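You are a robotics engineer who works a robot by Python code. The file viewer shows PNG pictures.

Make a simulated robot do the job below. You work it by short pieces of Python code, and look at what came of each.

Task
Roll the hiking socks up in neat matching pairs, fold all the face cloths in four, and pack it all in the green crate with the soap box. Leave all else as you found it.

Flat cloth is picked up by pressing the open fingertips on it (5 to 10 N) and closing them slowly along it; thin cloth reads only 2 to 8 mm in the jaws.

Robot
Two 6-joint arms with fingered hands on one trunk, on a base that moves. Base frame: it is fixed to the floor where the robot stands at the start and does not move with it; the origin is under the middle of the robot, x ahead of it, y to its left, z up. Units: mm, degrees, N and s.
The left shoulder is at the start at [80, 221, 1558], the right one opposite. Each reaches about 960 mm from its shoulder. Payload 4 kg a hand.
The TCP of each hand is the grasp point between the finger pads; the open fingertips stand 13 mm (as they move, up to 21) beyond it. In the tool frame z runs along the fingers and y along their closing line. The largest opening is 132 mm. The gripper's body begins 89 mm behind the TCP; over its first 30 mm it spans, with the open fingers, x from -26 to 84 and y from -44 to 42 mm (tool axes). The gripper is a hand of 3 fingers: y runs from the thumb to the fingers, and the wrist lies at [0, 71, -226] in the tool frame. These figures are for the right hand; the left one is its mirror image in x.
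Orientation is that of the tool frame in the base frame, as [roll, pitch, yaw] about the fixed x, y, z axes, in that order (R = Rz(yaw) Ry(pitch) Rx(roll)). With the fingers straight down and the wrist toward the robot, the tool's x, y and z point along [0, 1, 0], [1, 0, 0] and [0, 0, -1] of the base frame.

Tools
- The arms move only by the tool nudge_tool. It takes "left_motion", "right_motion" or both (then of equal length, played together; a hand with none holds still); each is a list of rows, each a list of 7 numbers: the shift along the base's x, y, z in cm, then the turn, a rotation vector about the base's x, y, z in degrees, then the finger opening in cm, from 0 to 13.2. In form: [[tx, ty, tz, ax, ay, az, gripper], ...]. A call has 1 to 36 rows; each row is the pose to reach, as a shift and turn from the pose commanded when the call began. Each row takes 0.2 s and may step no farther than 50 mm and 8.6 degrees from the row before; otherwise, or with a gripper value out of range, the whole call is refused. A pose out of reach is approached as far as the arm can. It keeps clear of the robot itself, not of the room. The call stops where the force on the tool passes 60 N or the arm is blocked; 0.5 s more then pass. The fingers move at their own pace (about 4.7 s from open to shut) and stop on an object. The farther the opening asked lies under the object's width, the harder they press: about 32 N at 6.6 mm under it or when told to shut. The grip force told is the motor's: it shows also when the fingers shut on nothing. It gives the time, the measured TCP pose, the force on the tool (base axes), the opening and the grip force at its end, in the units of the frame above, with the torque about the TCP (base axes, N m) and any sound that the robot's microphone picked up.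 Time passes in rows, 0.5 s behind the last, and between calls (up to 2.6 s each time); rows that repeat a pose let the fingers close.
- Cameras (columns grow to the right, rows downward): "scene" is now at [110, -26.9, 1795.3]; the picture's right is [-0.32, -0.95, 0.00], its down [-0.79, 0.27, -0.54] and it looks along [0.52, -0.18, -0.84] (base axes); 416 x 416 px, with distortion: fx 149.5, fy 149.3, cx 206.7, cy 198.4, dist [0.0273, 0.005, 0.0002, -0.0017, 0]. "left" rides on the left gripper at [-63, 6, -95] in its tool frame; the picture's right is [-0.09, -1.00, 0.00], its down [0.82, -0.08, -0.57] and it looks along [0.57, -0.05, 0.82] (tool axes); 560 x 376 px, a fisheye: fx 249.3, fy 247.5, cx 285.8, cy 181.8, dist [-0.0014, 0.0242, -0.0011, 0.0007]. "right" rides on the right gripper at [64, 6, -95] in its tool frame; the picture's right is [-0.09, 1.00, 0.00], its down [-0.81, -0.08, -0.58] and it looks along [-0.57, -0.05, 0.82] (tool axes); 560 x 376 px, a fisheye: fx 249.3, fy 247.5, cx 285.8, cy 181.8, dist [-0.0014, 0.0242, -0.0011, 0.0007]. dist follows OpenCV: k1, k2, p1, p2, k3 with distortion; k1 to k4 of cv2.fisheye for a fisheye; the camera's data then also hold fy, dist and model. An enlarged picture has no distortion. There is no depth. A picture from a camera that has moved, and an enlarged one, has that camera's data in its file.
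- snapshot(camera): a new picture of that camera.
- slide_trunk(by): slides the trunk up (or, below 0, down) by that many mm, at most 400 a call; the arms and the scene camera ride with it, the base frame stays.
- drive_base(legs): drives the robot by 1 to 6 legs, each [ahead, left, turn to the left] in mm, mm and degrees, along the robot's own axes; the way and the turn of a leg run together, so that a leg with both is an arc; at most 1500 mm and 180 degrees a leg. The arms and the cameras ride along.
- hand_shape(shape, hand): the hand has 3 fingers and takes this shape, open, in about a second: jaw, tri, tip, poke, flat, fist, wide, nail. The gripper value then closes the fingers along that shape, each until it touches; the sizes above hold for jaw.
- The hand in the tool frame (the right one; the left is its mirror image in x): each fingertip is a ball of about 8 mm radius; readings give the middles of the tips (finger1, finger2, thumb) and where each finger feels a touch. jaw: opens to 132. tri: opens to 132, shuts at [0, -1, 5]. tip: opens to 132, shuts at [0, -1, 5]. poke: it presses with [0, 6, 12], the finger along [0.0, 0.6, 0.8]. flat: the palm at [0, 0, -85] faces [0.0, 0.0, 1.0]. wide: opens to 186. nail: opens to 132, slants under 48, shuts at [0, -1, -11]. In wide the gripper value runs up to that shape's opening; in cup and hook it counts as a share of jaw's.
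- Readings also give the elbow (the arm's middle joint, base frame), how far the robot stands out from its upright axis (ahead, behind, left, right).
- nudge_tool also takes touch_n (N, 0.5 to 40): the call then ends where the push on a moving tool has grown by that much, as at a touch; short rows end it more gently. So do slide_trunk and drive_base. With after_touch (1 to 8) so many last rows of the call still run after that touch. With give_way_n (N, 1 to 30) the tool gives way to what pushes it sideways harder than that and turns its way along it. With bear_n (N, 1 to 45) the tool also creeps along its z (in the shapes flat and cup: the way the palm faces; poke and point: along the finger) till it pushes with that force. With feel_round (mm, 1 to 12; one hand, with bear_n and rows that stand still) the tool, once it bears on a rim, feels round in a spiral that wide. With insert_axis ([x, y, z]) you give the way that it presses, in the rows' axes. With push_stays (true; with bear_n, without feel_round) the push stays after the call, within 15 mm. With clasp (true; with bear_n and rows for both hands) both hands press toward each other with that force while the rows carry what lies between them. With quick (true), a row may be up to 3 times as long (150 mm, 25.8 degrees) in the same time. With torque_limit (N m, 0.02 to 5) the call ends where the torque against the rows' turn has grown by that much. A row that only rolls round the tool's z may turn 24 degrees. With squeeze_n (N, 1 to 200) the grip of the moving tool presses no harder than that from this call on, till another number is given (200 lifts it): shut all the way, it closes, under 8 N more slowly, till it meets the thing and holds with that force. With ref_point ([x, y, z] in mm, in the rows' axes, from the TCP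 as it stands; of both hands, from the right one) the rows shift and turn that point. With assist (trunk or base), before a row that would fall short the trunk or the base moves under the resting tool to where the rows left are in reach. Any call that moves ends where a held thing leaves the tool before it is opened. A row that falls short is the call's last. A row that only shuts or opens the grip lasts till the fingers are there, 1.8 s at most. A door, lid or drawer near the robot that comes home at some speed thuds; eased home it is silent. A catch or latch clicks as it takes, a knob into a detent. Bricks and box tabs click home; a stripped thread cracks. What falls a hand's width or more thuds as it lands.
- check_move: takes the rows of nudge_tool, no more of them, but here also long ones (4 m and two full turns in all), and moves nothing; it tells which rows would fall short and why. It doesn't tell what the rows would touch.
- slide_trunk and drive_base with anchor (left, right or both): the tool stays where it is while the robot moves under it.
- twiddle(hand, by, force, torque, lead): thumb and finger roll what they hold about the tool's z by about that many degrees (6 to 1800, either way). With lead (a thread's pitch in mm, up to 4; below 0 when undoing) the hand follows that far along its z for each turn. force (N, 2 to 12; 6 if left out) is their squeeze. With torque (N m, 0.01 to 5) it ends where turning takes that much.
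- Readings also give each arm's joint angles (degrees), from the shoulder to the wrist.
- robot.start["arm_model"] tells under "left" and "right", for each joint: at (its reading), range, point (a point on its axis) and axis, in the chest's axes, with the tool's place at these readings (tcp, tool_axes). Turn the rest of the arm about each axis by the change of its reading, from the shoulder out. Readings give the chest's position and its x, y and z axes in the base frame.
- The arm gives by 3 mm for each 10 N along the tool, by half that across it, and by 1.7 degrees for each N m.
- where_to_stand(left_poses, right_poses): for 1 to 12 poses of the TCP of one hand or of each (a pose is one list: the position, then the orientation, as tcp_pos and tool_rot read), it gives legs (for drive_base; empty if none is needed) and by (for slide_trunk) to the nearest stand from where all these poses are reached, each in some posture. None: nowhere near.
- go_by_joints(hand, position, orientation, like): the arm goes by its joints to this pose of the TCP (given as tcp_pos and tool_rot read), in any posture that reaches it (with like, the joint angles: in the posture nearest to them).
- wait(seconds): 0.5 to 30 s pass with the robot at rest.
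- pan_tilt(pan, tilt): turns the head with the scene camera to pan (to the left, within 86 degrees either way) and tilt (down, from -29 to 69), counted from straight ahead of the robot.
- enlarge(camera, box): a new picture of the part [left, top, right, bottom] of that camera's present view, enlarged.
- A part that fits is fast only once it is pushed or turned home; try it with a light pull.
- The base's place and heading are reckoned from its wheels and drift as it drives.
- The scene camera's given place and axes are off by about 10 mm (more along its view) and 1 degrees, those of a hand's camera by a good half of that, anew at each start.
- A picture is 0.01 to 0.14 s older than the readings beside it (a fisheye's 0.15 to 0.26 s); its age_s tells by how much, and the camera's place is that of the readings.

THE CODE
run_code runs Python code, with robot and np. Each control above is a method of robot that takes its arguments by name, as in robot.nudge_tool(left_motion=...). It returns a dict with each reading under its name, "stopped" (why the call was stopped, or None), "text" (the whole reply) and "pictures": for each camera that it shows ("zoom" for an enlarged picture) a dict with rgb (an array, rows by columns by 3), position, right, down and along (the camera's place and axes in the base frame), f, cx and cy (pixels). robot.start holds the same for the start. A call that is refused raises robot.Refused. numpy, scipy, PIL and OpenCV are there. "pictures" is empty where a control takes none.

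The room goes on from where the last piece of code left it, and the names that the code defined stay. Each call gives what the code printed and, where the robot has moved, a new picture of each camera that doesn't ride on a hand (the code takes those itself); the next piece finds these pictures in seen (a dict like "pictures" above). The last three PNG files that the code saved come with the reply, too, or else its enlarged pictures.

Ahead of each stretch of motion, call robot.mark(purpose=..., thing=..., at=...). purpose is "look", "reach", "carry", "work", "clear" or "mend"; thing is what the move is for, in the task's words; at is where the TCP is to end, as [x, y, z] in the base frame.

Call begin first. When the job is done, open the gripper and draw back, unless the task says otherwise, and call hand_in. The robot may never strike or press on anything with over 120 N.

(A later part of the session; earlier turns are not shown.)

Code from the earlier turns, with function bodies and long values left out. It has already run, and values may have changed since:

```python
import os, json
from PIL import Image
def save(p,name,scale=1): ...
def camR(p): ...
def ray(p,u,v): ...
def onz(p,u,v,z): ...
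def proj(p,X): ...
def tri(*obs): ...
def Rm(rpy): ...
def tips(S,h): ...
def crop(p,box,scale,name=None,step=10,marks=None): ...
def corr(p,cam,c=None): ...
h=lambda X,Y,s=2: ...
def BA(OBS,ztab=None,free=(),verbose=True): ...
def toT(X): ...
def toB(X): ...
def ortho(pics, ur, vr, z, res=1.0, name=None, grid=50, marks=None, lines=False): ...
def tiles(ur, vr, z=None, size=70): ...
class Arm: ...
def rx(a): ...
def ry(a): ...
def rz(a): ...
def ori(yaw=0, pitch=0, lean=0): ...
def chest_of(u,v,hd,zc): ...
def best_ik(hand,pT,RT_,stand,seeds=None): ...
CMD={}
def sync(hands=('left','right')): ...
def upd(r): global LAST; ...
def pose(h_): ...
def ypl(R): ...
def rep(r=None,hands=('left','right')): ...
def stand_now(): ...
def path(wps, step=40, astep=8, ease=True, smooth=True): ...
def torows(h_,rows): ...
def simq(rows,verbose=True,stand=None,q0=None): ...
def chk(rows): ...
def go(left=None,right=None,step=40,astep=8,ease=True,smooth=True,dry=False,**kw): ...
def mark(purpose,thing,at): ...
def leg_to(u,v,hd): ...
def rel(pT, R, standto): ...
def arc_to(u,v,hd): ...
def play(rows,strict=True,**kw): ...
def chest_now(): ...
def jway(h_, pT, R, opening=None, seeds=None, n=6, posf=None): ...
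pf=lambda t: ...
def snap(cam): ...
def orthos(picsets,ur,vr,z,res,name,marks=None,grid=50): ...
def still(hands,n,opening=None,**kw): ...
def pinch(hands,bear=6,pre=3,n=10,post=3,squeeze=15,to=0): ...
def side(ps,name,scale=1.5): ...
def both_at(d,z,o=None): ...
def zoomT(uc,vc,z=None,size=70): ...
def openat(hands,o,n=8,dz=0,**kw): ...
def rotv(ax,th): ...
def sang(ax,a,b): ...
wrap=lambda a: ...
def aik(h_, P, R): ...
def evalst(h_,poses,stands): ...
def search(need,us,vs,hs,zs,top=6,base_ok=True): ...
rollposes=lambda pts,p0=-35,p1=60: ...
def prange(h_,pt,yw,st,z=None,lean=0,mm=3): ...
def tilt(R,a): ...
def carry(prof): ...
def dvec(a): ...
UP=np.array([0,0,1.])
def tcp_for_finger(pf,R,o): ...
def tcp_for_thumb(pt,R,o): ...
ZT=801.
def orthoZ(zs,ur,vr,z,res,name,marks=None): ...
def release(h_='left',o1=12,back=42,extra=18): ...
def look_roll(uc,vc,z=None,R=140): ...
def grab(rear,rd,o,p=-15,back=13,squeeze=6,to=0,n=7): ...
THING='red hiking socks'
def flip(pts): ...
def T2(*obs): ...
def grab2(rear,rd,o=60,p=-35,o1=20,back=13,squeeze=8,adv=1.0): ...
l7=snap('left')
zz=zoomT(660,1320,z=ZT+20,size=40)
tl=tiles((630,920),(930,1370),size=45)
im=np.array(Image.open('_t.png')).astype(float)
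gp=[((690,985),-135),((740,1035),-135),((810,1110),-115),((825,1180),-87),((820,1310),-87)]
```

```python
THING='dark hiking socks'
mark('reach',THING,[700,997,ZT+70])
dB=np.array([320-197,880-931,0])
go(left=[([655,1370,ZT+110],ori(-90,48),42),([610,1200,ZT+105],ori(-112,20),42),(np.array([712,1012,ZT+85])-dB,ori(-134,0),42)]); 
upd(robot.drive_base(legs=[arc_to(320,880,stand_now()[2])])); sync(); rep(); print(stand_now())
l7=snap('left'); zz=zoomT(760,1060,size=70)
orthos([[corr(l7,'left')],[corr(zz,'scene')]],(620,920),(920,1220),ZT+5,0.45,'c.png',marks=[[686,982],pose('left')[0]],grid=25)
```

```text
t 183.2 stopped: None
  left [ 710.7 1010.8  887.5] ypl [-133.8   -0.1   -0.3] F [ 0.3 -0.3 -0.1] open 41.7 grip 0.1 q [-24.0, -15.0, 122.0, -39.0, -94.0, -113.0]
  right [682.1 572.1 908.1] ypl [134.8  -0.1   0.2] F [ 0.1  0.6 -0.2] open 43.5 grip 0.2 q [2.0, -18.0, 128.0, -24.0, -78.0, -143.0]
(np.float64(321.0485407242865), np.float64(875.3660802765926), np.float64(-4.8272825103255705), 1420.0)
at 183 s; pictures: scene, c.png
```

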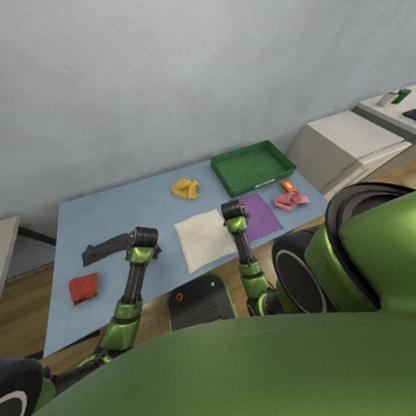

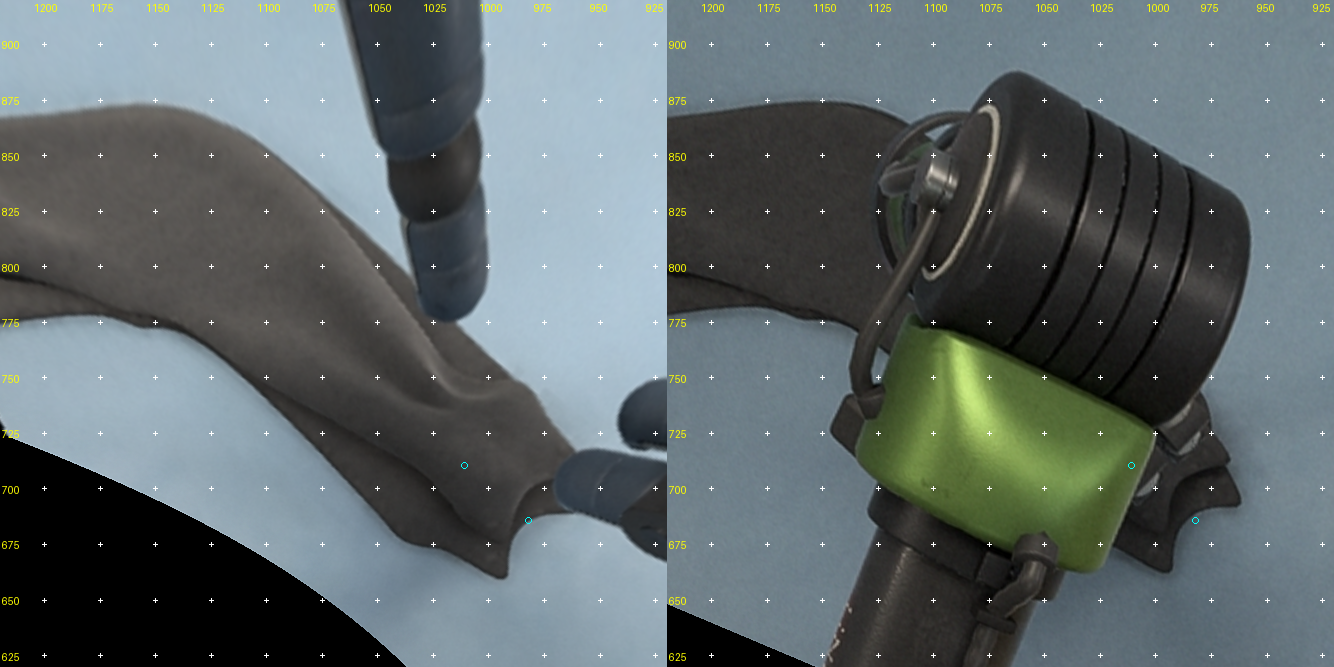

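```python
notch=np.array([687,982,ZT]); RD=45; d_=dvec(RD)
R0=ori(RD-180,-7); o=46
p0=tcp_for_finger(notch-d_*10+UP*9,R0,o)
mark('work',THING,p0)
go(left=[(p0+UP*25,R0,o),(p0,R0,o)],step=25); rep(hands=['left'])
pinch(['left'],bear=4,pre=1,n=6,post=1,squeeze=8); rep(hands=['left'])
l7=snap('left'); CMD['left'][2]=0
w=[(notch+d_*s_+UP*z_,ori(RD-180,pp),0) for s_,z_,pp in ((27,32,2),(50,55,15),(87,60,28),(115,48,36),(128,33,38))]
go(left=w,step=18,astep=8); rep(hands=['left'])
l8=snap('left'); side([l7,l8],'a.png')
def bright(name,g=0.6):
    im=np.array(Image.open(name)).astype(float); Image.fromarray((255*(im/255)**g).clip(0,255).astype(np.uint8)).save(name)
bright('a.png',0.7)
zz=zoomT(770,1070,size=55); save(zz,'b.png',2); bright('b.png')
```

```text
t 184.5 stopped: None
  left [701.5 995.8 818.5] ypl [-134.8   -7.     0. ] F [ 1.5 -0.2  2. ] open 45.6 grip 0.0 q [-33.0, -17.0, 111.0, -47.0, -87.0, -98.0]
   left joints allow a turn about the tool's z of : [60.0, -40.0]
t 189.3 stopped: None
  left [702.3 996.6 813.8] ypl [-134.8   -7.1    0. ] F [ 0.5 -0.   4.2] open 10.5 grip 8.4 q [-33.0, -17.0, 110.0, -47.0, -86.0, -97.0]
   left_mean force : [0.11, -0.44, 2.81]
   right_mean force : [0.19, -0.14, -0.47]
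   left joints allow a turn about the tool's z of : [60.0, -40.0]
t 191.6 stopped: None
  left [ 777.4 1072.5  833.1] ypl [-135.2   38.4    0. ] F [-1.6  0.1  0.7] open 10.2 grip 8.0 q [10.0, 6.0, 91.0, -1.0, -96.0, -141.0]
   left joints allow a turn about the tool's z of : [30.0, -40.0]
at 192 s; pictures: scene, a.png, b.png
```

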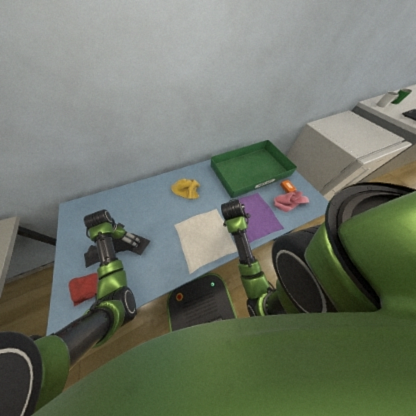

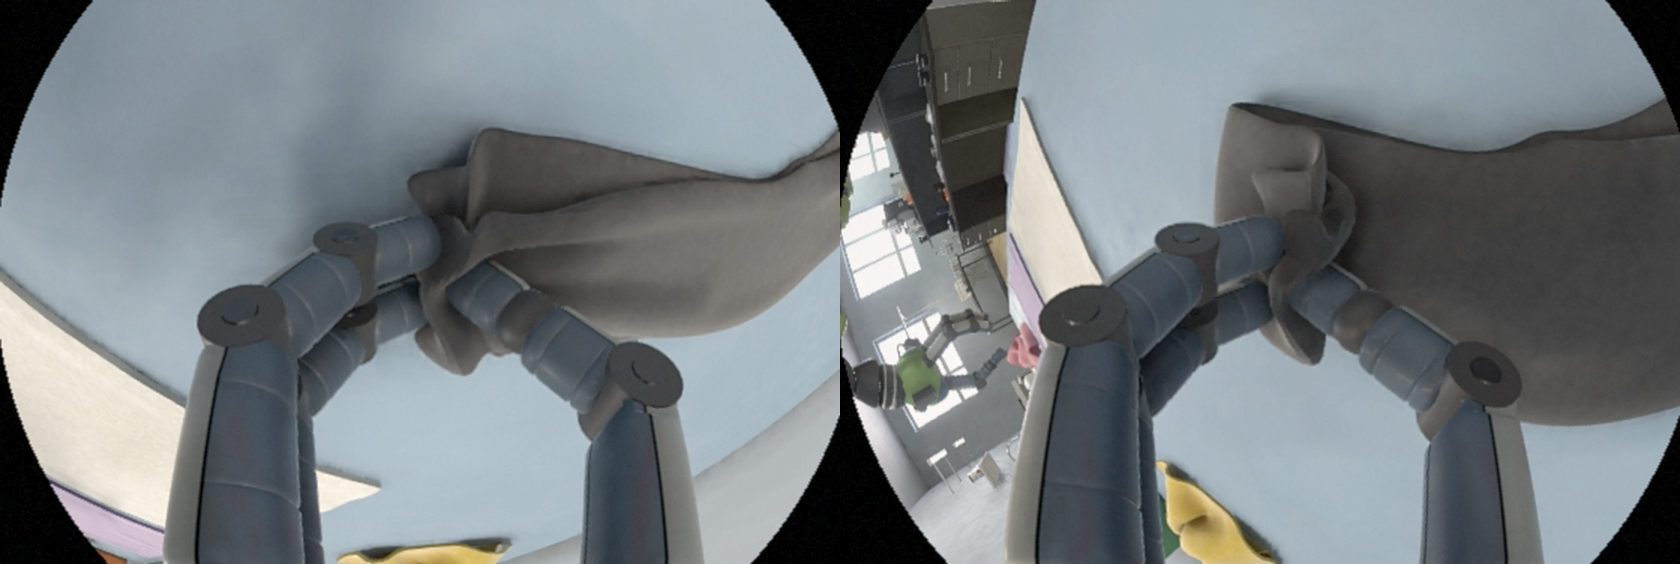

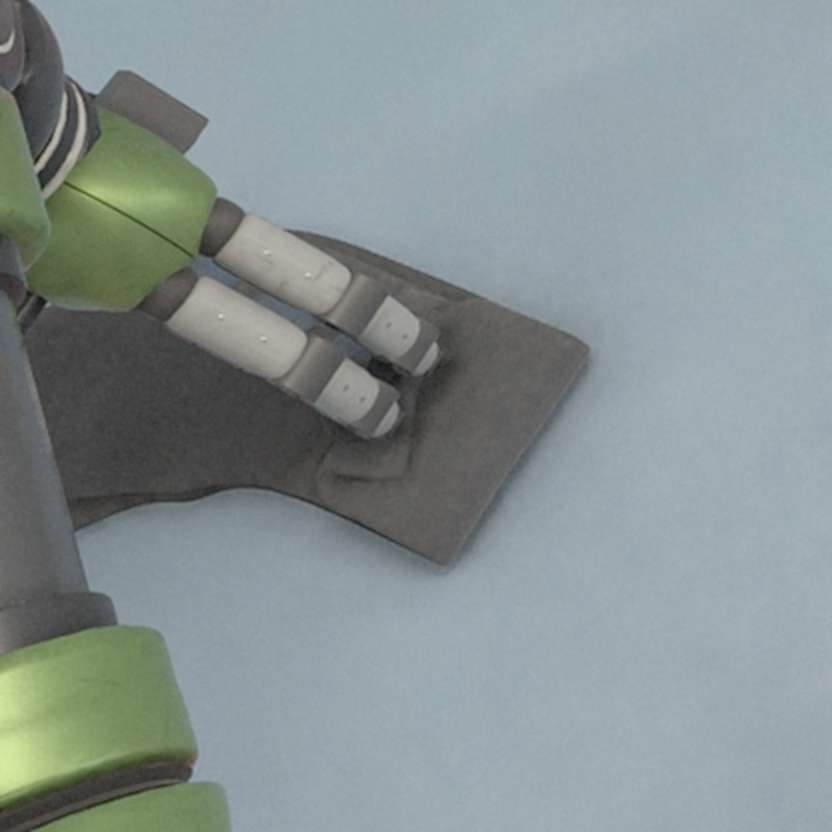

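```python
release(o1=12,back=42); rep(hands=['left'])
def look_roll(uc,vc,z=None,R=140,g=0.65):
    l8=snap('left'); side([l8],'a.png')
    zz=zoomT(uc,vc,size=62)
    orthoZ([zz],(uc-R,uc+R),(vc-R,vc+R),ZT+20 if z is None else z,0.4,'c.png'); bright('a.png',g); bright('c.png',g); return l8,zz
l8,zz=look_roll(780,1090,z=ZT+12)
```

```text
t 193.3 stopped: None
  left [ 793.1 1088.8  868.1] ypl [-135.1   38.3    0. ] F [-1.4 -0.1  0.1] open 40.5 grip 0.0 q [12.0, 9.0, 93.0, -1.0, -101.0, -143.0]
   left joints allow a turn about the tool's z of : [30.0, -30.0]
at 193 s; pictures: scene, a.png, c.png
```

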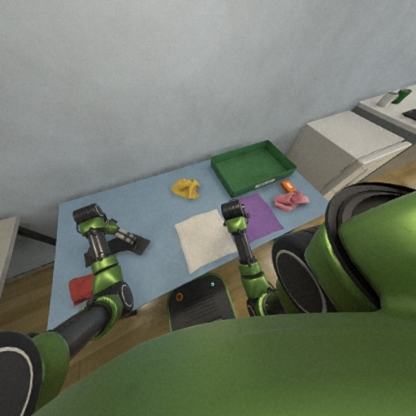

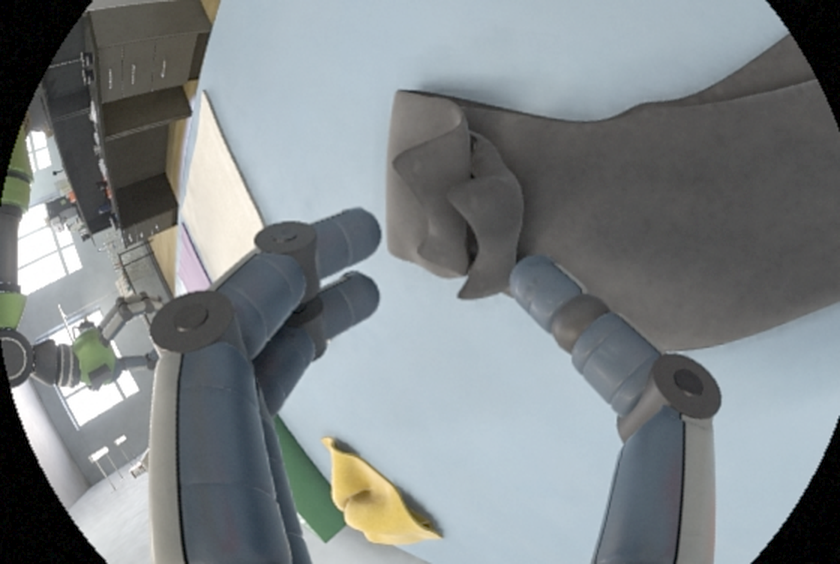

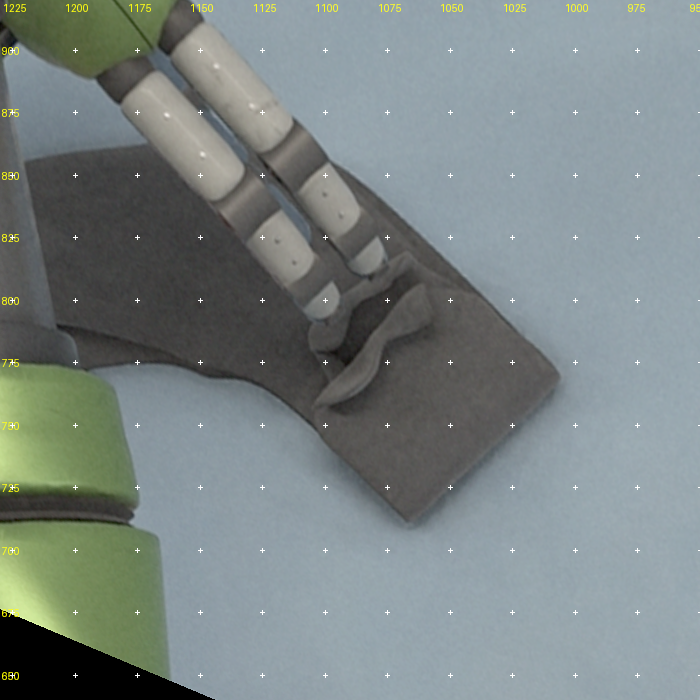

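```python
grab([741,1036],45,64,p=-12,n=7,squeeze=8); bright('a.png',0.65)
```

```text
t 195.4 stopped: None
  left [ 758.2 1053.7  822.3] ypl [-135.3  -11.7   -0.1] F [-0.  -0.2  1.7] open 63.6 grip 0.0 q [-20.0, -15.0, 108.0, -49.0, -76.0, -106.0]
   left_touch : [[-11.2, 40.5, 13.9], [13.4, 41.2, 14.4], None]
   left joints allow a turn about the tool's z of : [50.0, -60.0]
t 200.2 stopped: None
  left [ 759.1 1055.   815.7] ypl [-135.3  -11.7    0. ] F [1.2 0.3 3.2] open 13.2 grip 7.5 q [-20.0, -15.0, 107.0, -49.0, -75.0, -105.0]
   left_mean force : [0.43, -0.25, 1.7]
   right_mean force : [0.33, -0.07, -0.52]
   left joints allow a turn about the tool's z of : [50.0, -60.0]
at 200 s; pictures: scene, a.png
```

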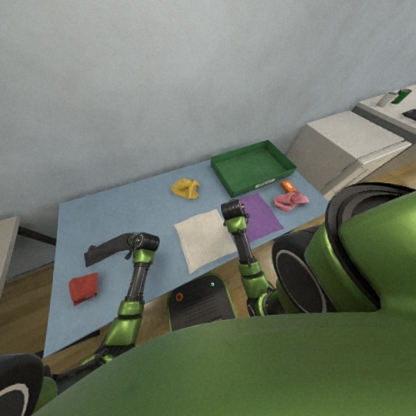

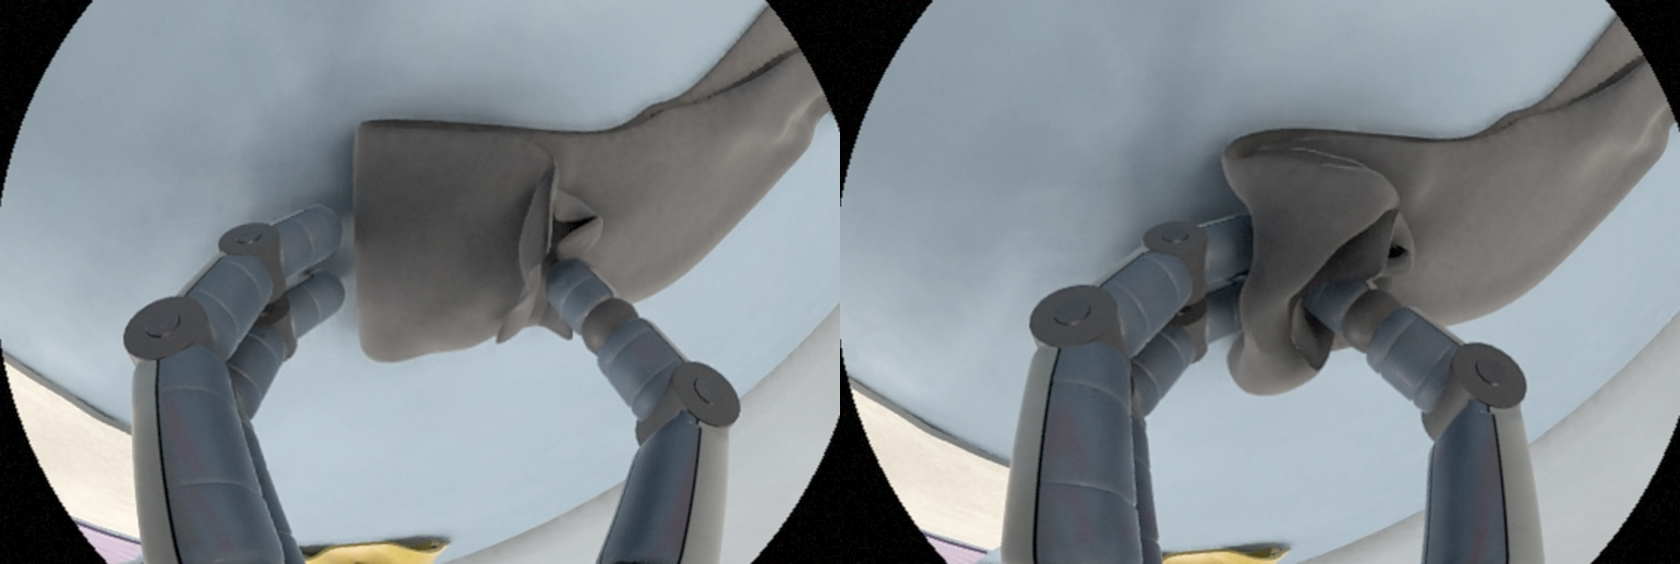

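```python
pA=pose('left')[0].copy()
flip([(*(pA+dvec(a_)*s_)[:2],z_,pp,y_) for s_,z_,pp,a_,y_ in ((3,30,-1,45,45),(18,46,20,46,48),(42,48,42,49,53),(62,39,55,51,58))])
release(); rep(hands=['left'])
l8,zz=look_roll(810,1130,z=ZT+20)
```

```text
t 202.8 stopped: None
  left [ 798.3 1103.4  839. ] ypl [-121.8   54.7   -0.3] F [-1.9 -0.5 -0.6] open 10.2 grip 7.9 q [21.0, 15.0, 75.0, 10.0, -101.0, -137.0]
   left joints allow a turn about the tool's z of : [40.0, -30.0]
t 206.0 stopped: None
  left [ 815.3 1129.1  867.3] ypl [-121.8   54.6   -0.3] F [-2.1 -0.2 -0.3] open 39.6 grip 0.0 q [23.0, 18.0, 75.0, 9.0, -104.0, -139.0]
   left joints allow a turn about the tool's z of : [40.0, -30.0]
at 206 s; pictures: scene, a.png, c.png
```

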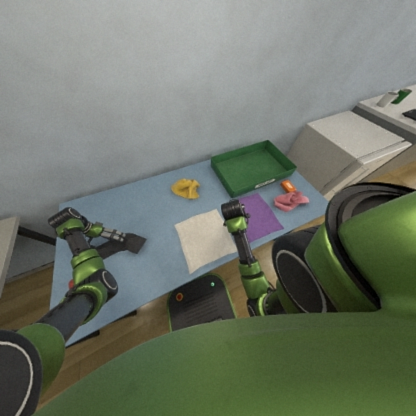

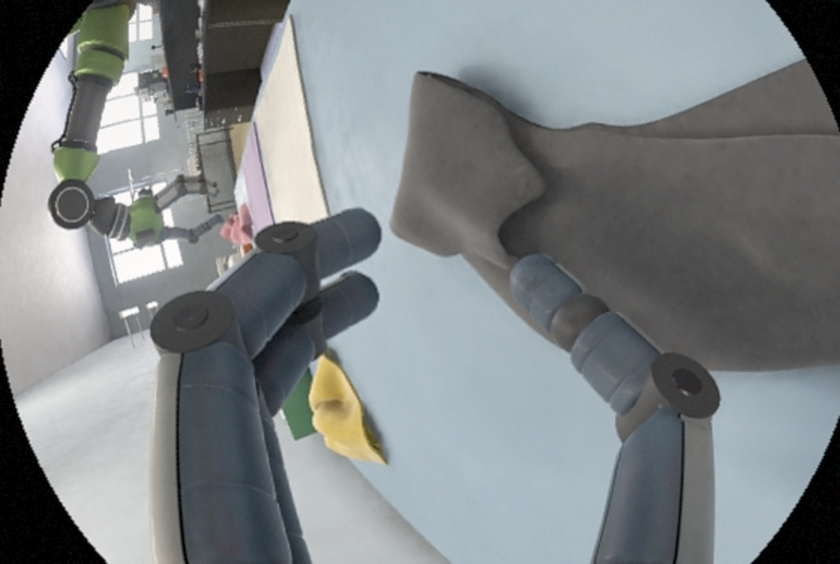

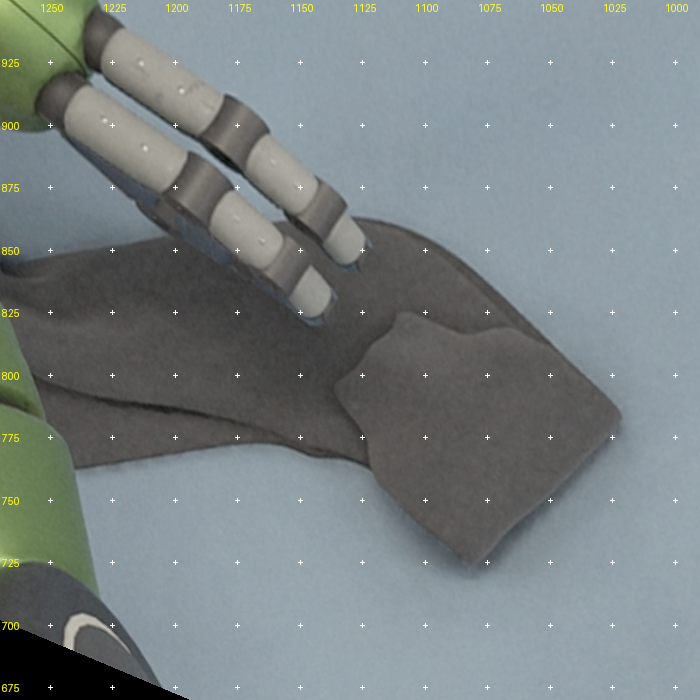

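```python
grab([757,1053],46,50,p=-14,n=6,squeeze=8); bright('a.png',0.65)
```

```text
t 209.6 stopped: None
  left [ 769.7 1065.3  822. ] ypl [-134.1  -13.9    0. ] F [ 0.2 -1.2  1.7] open 49.5 grip 0.0 q [-18.0, -14.0, 107.0, -52.0, -75.0, -105.0]
   left_touch : [None, [12.5, 33.1, 14.4], None]
   left joints allow a turn about the tool's z of : [50.0, -60.0]
t 213.5 stopped: None
  left [ 770.9 1066.8  815.7] ypl [-134.1  -14.1    0. ] F [ 1.1 -0.2  3.2] open 15.0 grip 8.3 q [-18.0, -14.0, 105.0, -52.0, -74.0, -104.0]
   left_mean force : [0.61, -0.73, 1.46]
   right_mean force : [0.27, -0.18, -0.35]
   left joints allow a turn about the tool's z of : [50.0, -60.0]
at 214 s; pictures: scene, a.png
```

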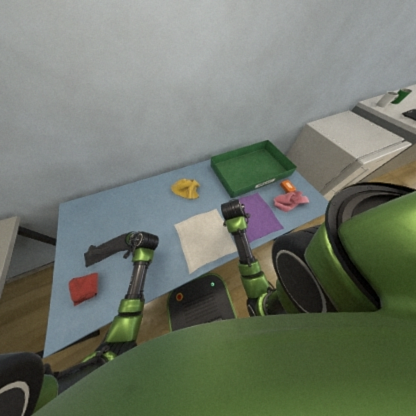

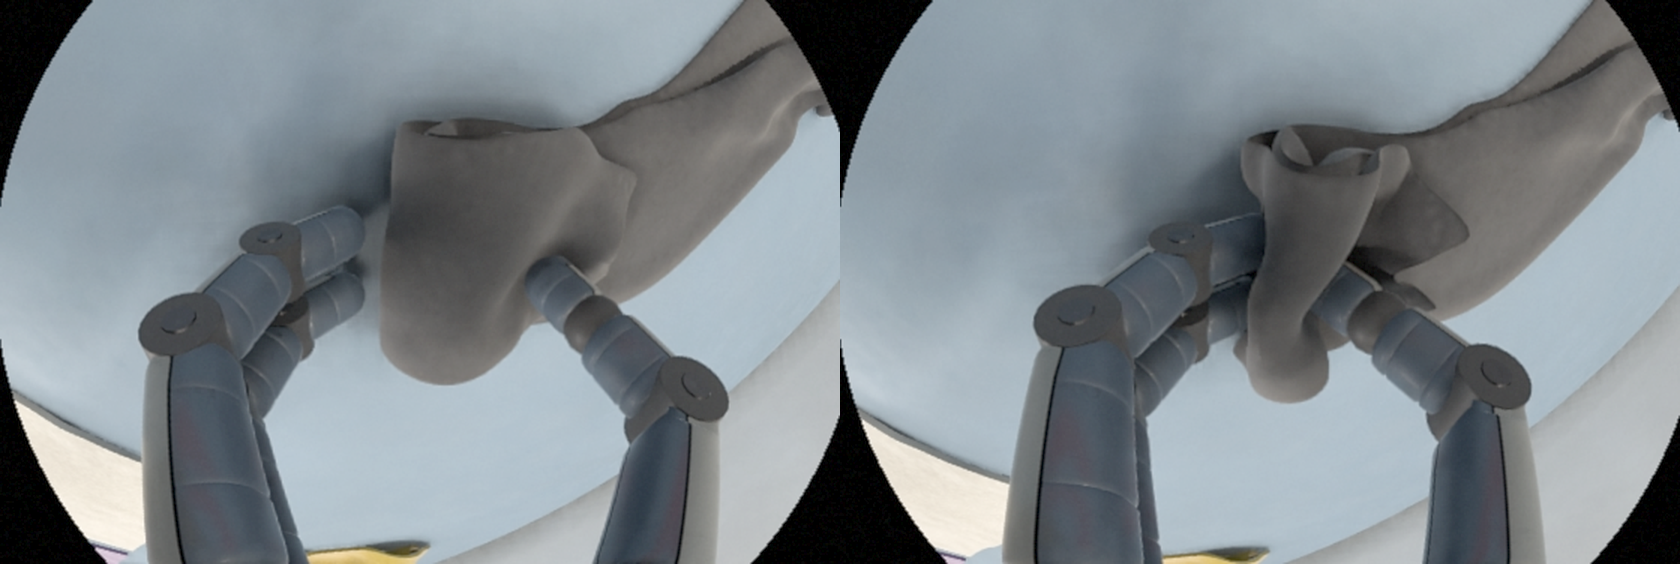

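```python
pA=pose('left')[0].copy()
flip([(*(pA+dvec(a_)*s_)[:2],z_,pp,y_) for s_,z_,pp,a_,y_ in ((3,36,-6,46,46),(16,62,8,46,48),(45,66,30,49,54),(70,52,48,52,61),(82,40,55,54,65))])
l7=snap('left'); side([l7],'a.png'); bright('a.png',0.65)
zz=zoomT(810,1130,size=55); save(zz,'b.png',2); bright('b.png')
```

```text
t 217.0 stopped: None
  left [ 818.8 1132.8  840. ] ypl [-114.5   54.9   -0.3] F [-2.5  0.2 -0.1] open 10.8 grip 7.8 q [25.0, 18.0, 71.0, 10.0, -99.0, -134.0]
   left joints allow a turn about the tool's z of : [40.0, -40.0]
at 219 s; pictures: scene, a.png, b.png
```

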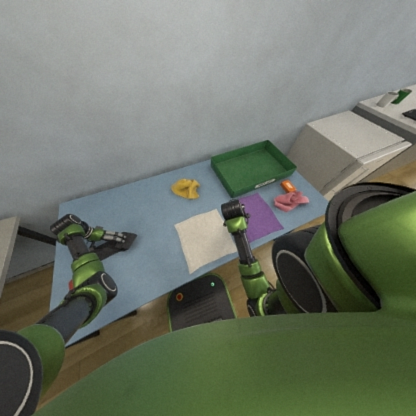

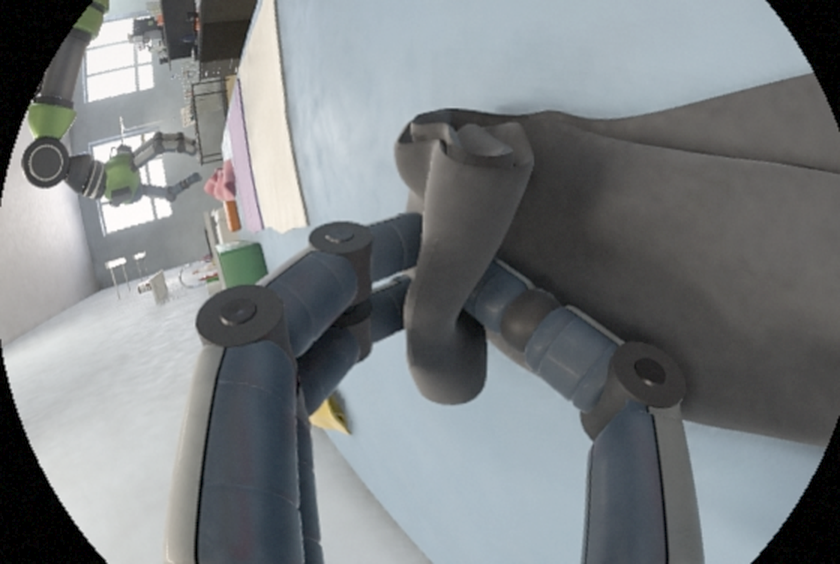

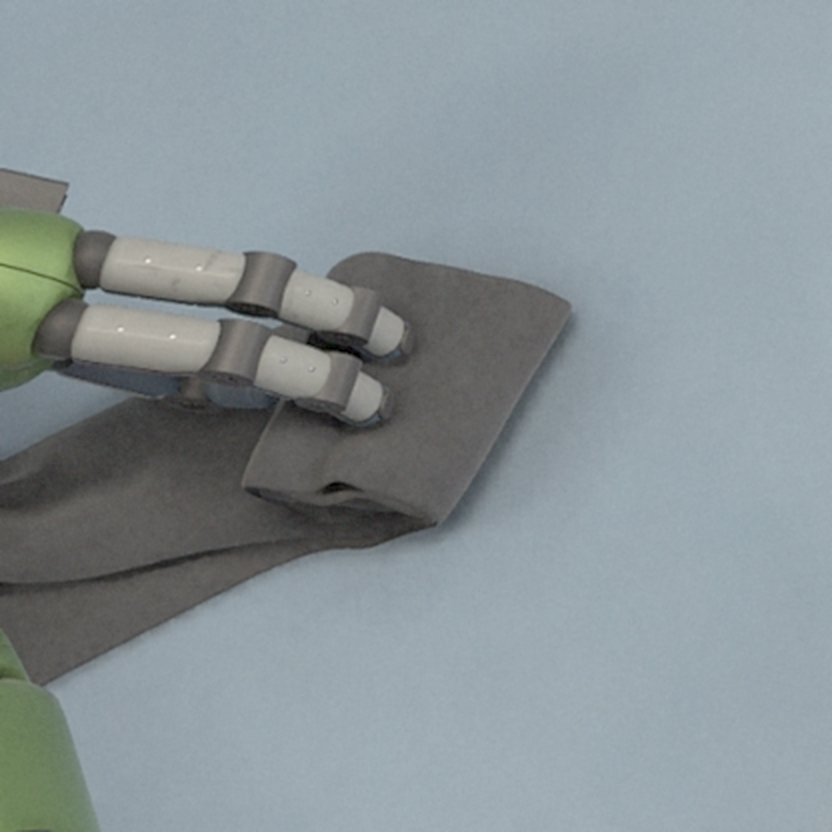

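```python
release(o1=14); rep(hands=['left'])
l8,zz=look_roll(820,1160,z=ZT+20)
```

```text
t 223.7 stopped: None
  left [ 831.7 1161.1  869. ] ypl [-114.4   54.9   -0.3] F [-1.6  0.5 -0.3] open 41.4 grip 0.1 q [28.0, 21.0, 71.0, 10.0, -103.0, -136.0]
   left joints allow a turn about the tool's z of : [40.0, -30.0]
at 224 s; pictures: scene, a.png, c.png
```

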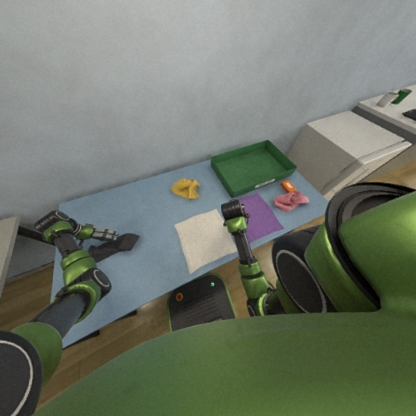

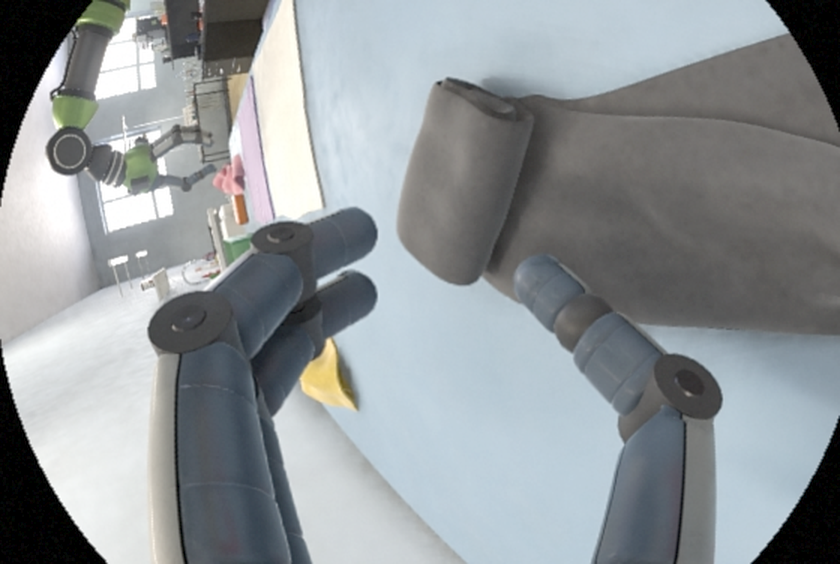

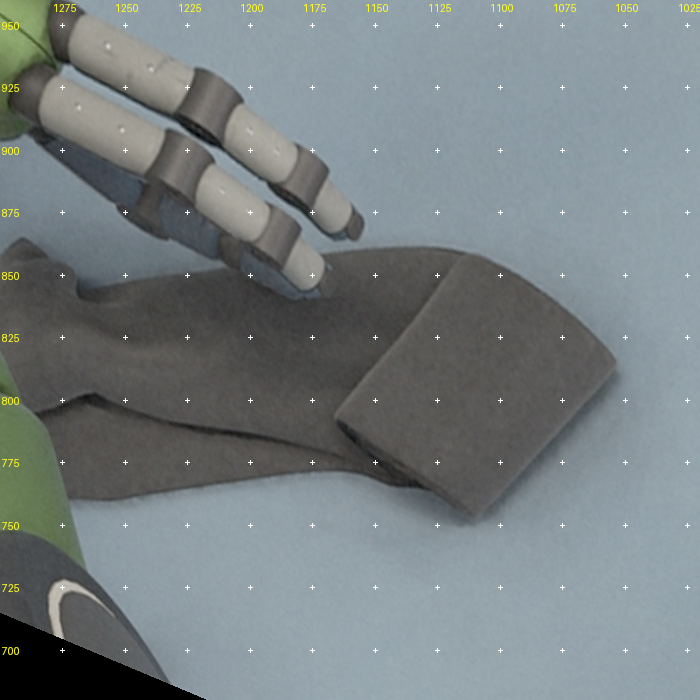

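```python
grab2([785,1083],49,o=50,p=-22,o1=20); bright('a.png',0.65)
pA=pose('left')[0]; print(pA)
```

```text
t 226.7 stopped: None
  left [ 795.5 1094.1  826.6] ypl [-130.8  -22.2   -0.2] F [ 0.5 -0.  -0.7] open 49.5 grip 0.1 q [-17.0, -12.0, 102.0, -61.0, -74.0, -99.0]
   left joints allow a turn about the tool's z of : [50.0, -70.0]
t 229.2 stopped: None
  left [ 804.5 1105.1  823.4] ypl [-130.8  -22.1   -0.1] F [ 0.5 -0.2  0.6] open 18.6 grip 8.2 q [-14.0, -11.0, 101.0, -60.0, -71.0, -100.0]
   left joints allow a turn about the tool's z of : [50.0, -70.0]
[ 804.5 1105.1  823.4]
at 229 s; pictures: scene, a.png
```

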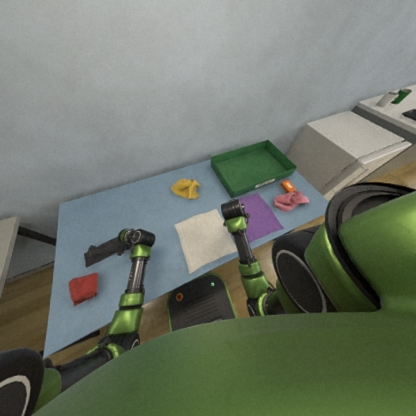

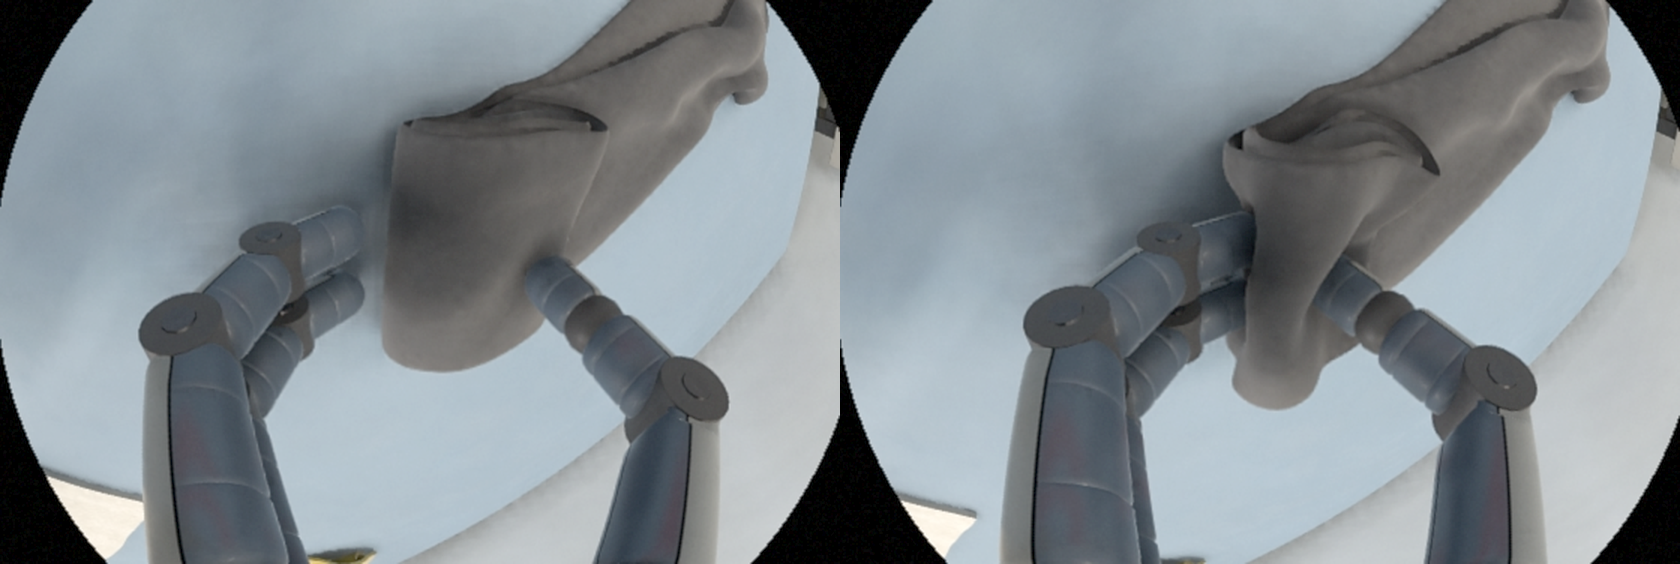

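```python
flip([(807,1108,40,-10,51),(816,1124,62,12,63),(823,1152,62,38,80),(821,1174,50,52,92),(819,1183,42,57,96)])
l7=snap('left'); side([l7],'a.png'); bright('a.png',0.65)
zz=zoomT(820,1220,size=66)
orthos([[corr(zz,'scene')]],(700,940),(1060,1360),ZT+30,0.45,'b.png',grid=25,marks=[pose('left')[0]]); bright('b.png')
```

```text
t 232.4 stopped: None
  left [ 819.1 1183.2  842.9] ypl [-83.8  57.   -0.2] F [-1.7 -0.5  0.1] open 13.2 grip 8.0 q [37.0, 11.0, 79.0, 15.0, -98.0, -115.0]
   left joints allow a turn about the tool's z of : [60.0, -30.0]
at 233 s; pictures: scene, a.png, b.png
```

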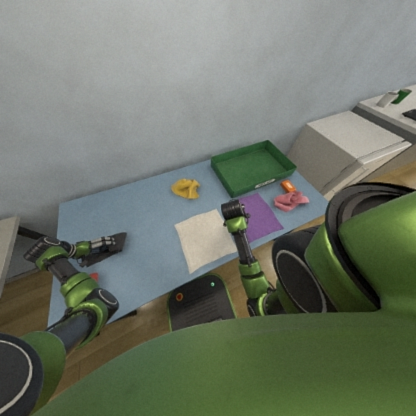

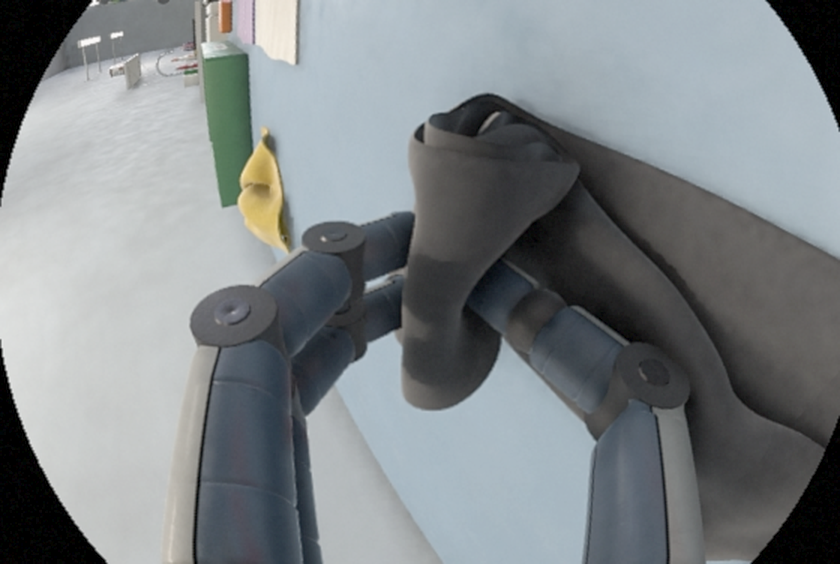

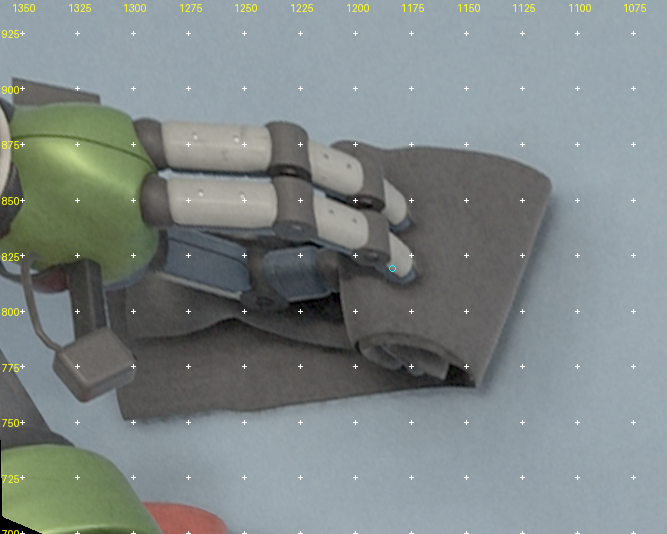

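```python
CMD['left'][0]=CMD['left'][0]+np.array([-3,0,-1.]); release(o1=14); rep(hands=['left'])
l8,zz=look_roll(820,1220,z=ZT+20)
```

```text
t 235.2 stopped: None
  left [ 815.3 1214.8  870.1] ypl [-83.8  57.   -0.2] F [-1.1 -0.5 -0.6] open 45.6 grip 0.0 q [40.0, 13.0, 81.0, 15.0, -103.0, -117.0]
   left joints allow a turn about the tool's z of : [60.0, -20.0]
at 236 s; pictures: scene, a.png, c.png
```

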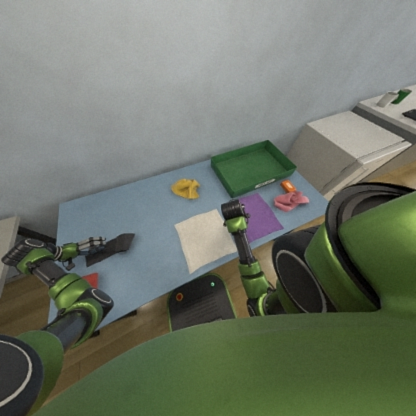

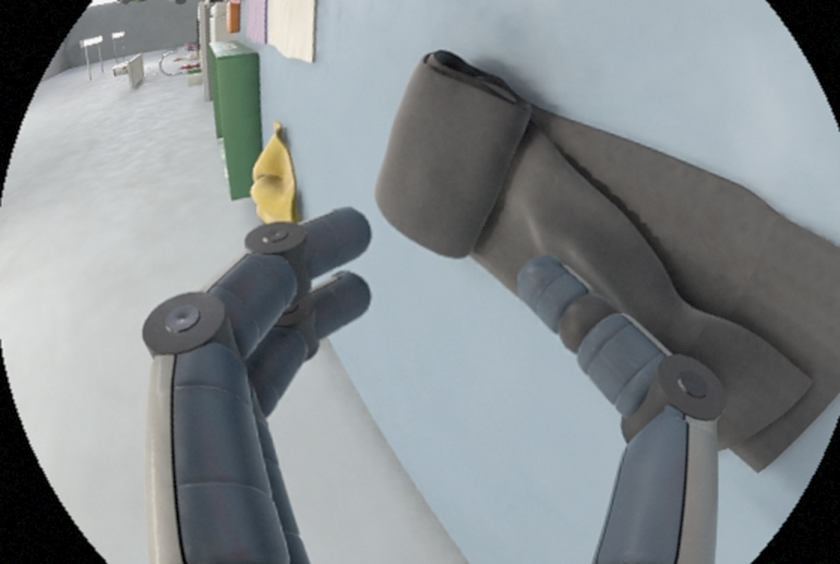

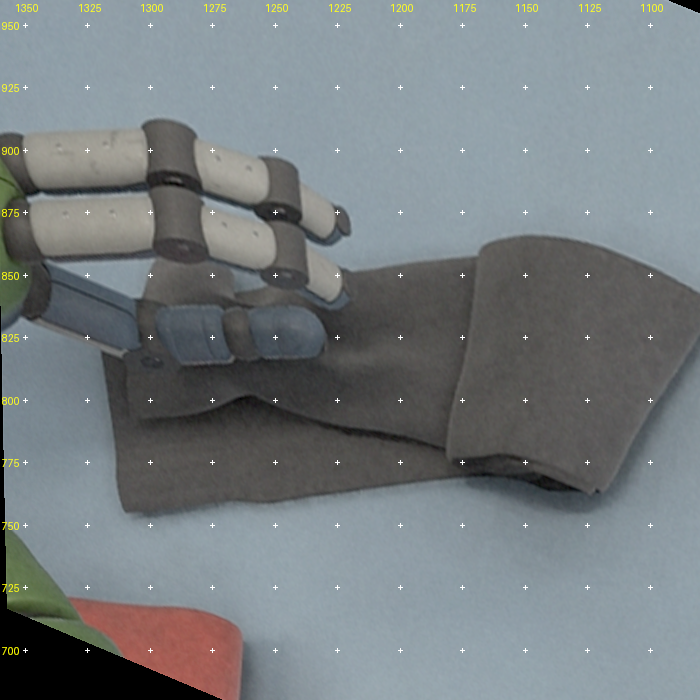

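```python
grab2([805,1101],71,o=54,p=-24,o1=22); bright('a.png',0.65)
pA=pose('left')[0]
flip([(pA[0]+2,pA[1]+5,42,-10,73),(pA[0]+7,pA[1]+26,68,12,80),(819,pA[1]+64,70,38,90),(816,pA[1]+94,56,52,96),(814,pA[1]+110,43,58,97)])
l7=snap('left'); side([l7],'c.png'); bright('c.png',0.65)
zz=zoomT(820,1230,size=66)
orthos([[corr(zz,'scene')]],(700,940),(1080,1380),ZT+30,0.45,'b.png',grid=25,marks=[pose('left')[0]]); bright('b.png')
```

```text
t 239.1 stopped: None
  left [ 813.2 1116.3  829.2] ypl [-108.8  -24.    -0.1] F [ 0.7 -0.4  0.4] open 53.7 grip 0.0 q [-15.0, -2.0, 92.0, -64.0, -91.0, -90.0]
   left joints allow a turn about the tool's z of : [70.0, -40.0]
t 241.3 stopped: None
  left [ 818.7 1130.3  825.8] ypl [-108.8  -23.9   -0.1] F [ 1.8 -0.2 -0.3] open 20.4 grip 8.0 q [-12.0, -2.0, 92.0, -64.0, -89.0, -90.0]
   left joints allow a turn about the tool's z of : [70.0, -40.0]
t 244.6 stopped: None
  left [ 816.7 1240.3  844.3] ypl [-82.4  57.7  -0.6] F [-2.1 -1.4 -0.1] open 14.4 grip 8.1 q [43.0, 16.0, 72.0, 15.0, -98.0, -120.0]
   left joints allow a turn about the tool's z of : [50.0, -40.0]
at 245 s; pictures: scene, a.png, c.png, b.png
```

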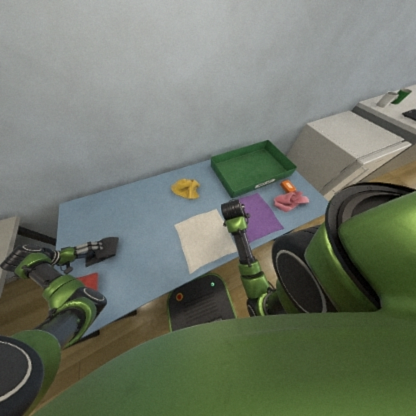

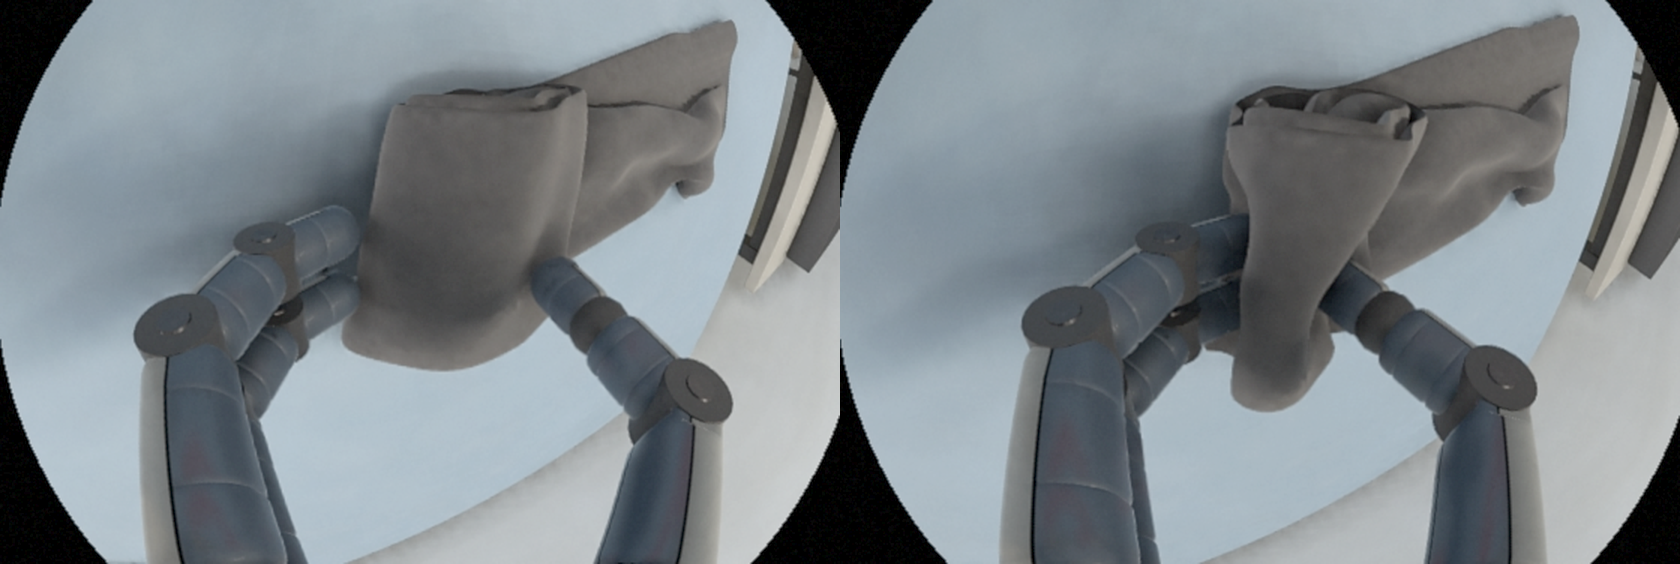

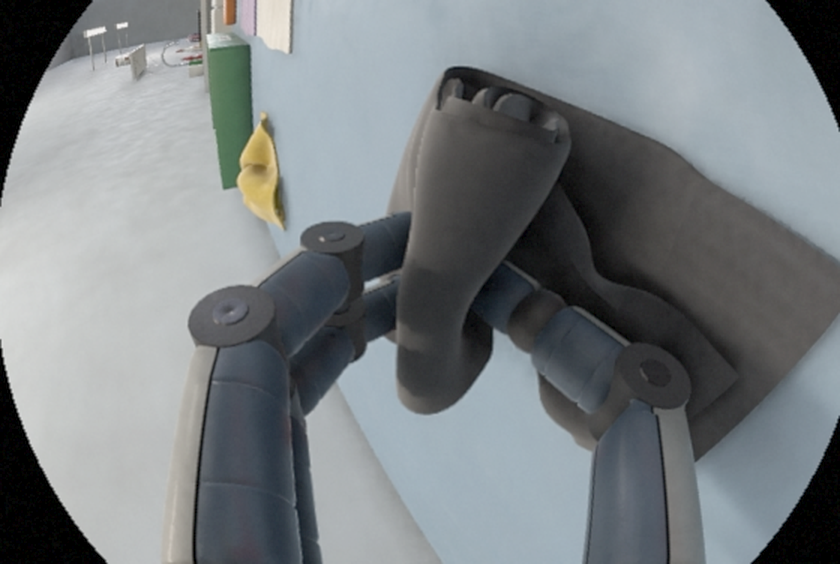

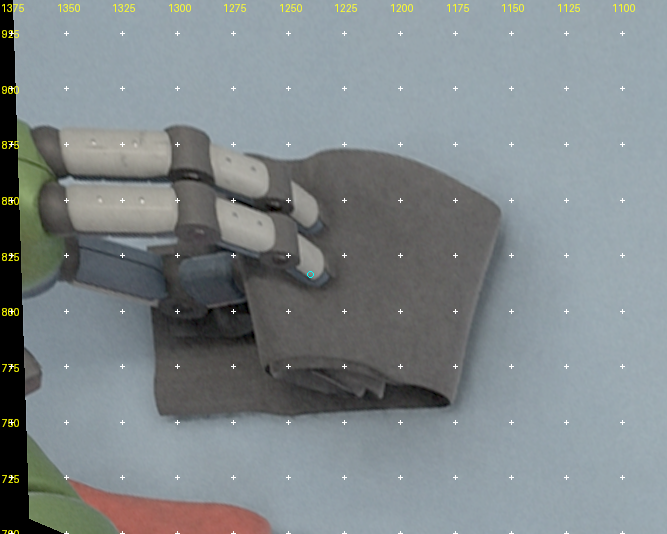

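```python
flip([(815,1227,41,58,97)]); release(o1=14); rep(hands=['left'])
l8,zz=look_roll(820,1230,z=ZT+20)
```

```text
t 246.2 stopped: None
  left [ 817.8 1227.   842.2] ypl [-82.5  57.7  -0.4] F [-2.1  0.4  0.1] open 14.4 grip 8.3 q [42.0, 15.0, 74.0, 15.0, -98.0, -119.0]
   left joints allow a turn about the tool's z of : [50.0, -30.0]
t 248.4 stopped: None
  left [ 813.6 1259.7  869.2] ypl [-82.4  57.7  -0.6] F [-1.2 -0.3 -0.4] open 46.5 grip 0.0 q [45.0, 18.0, 75.0, 15.0, -102.0, -121.0]
   left joints allow a turn about the tool's z of : [50.0, -30.0]
at 250 s; pictures: scene, a.png, c.png
```

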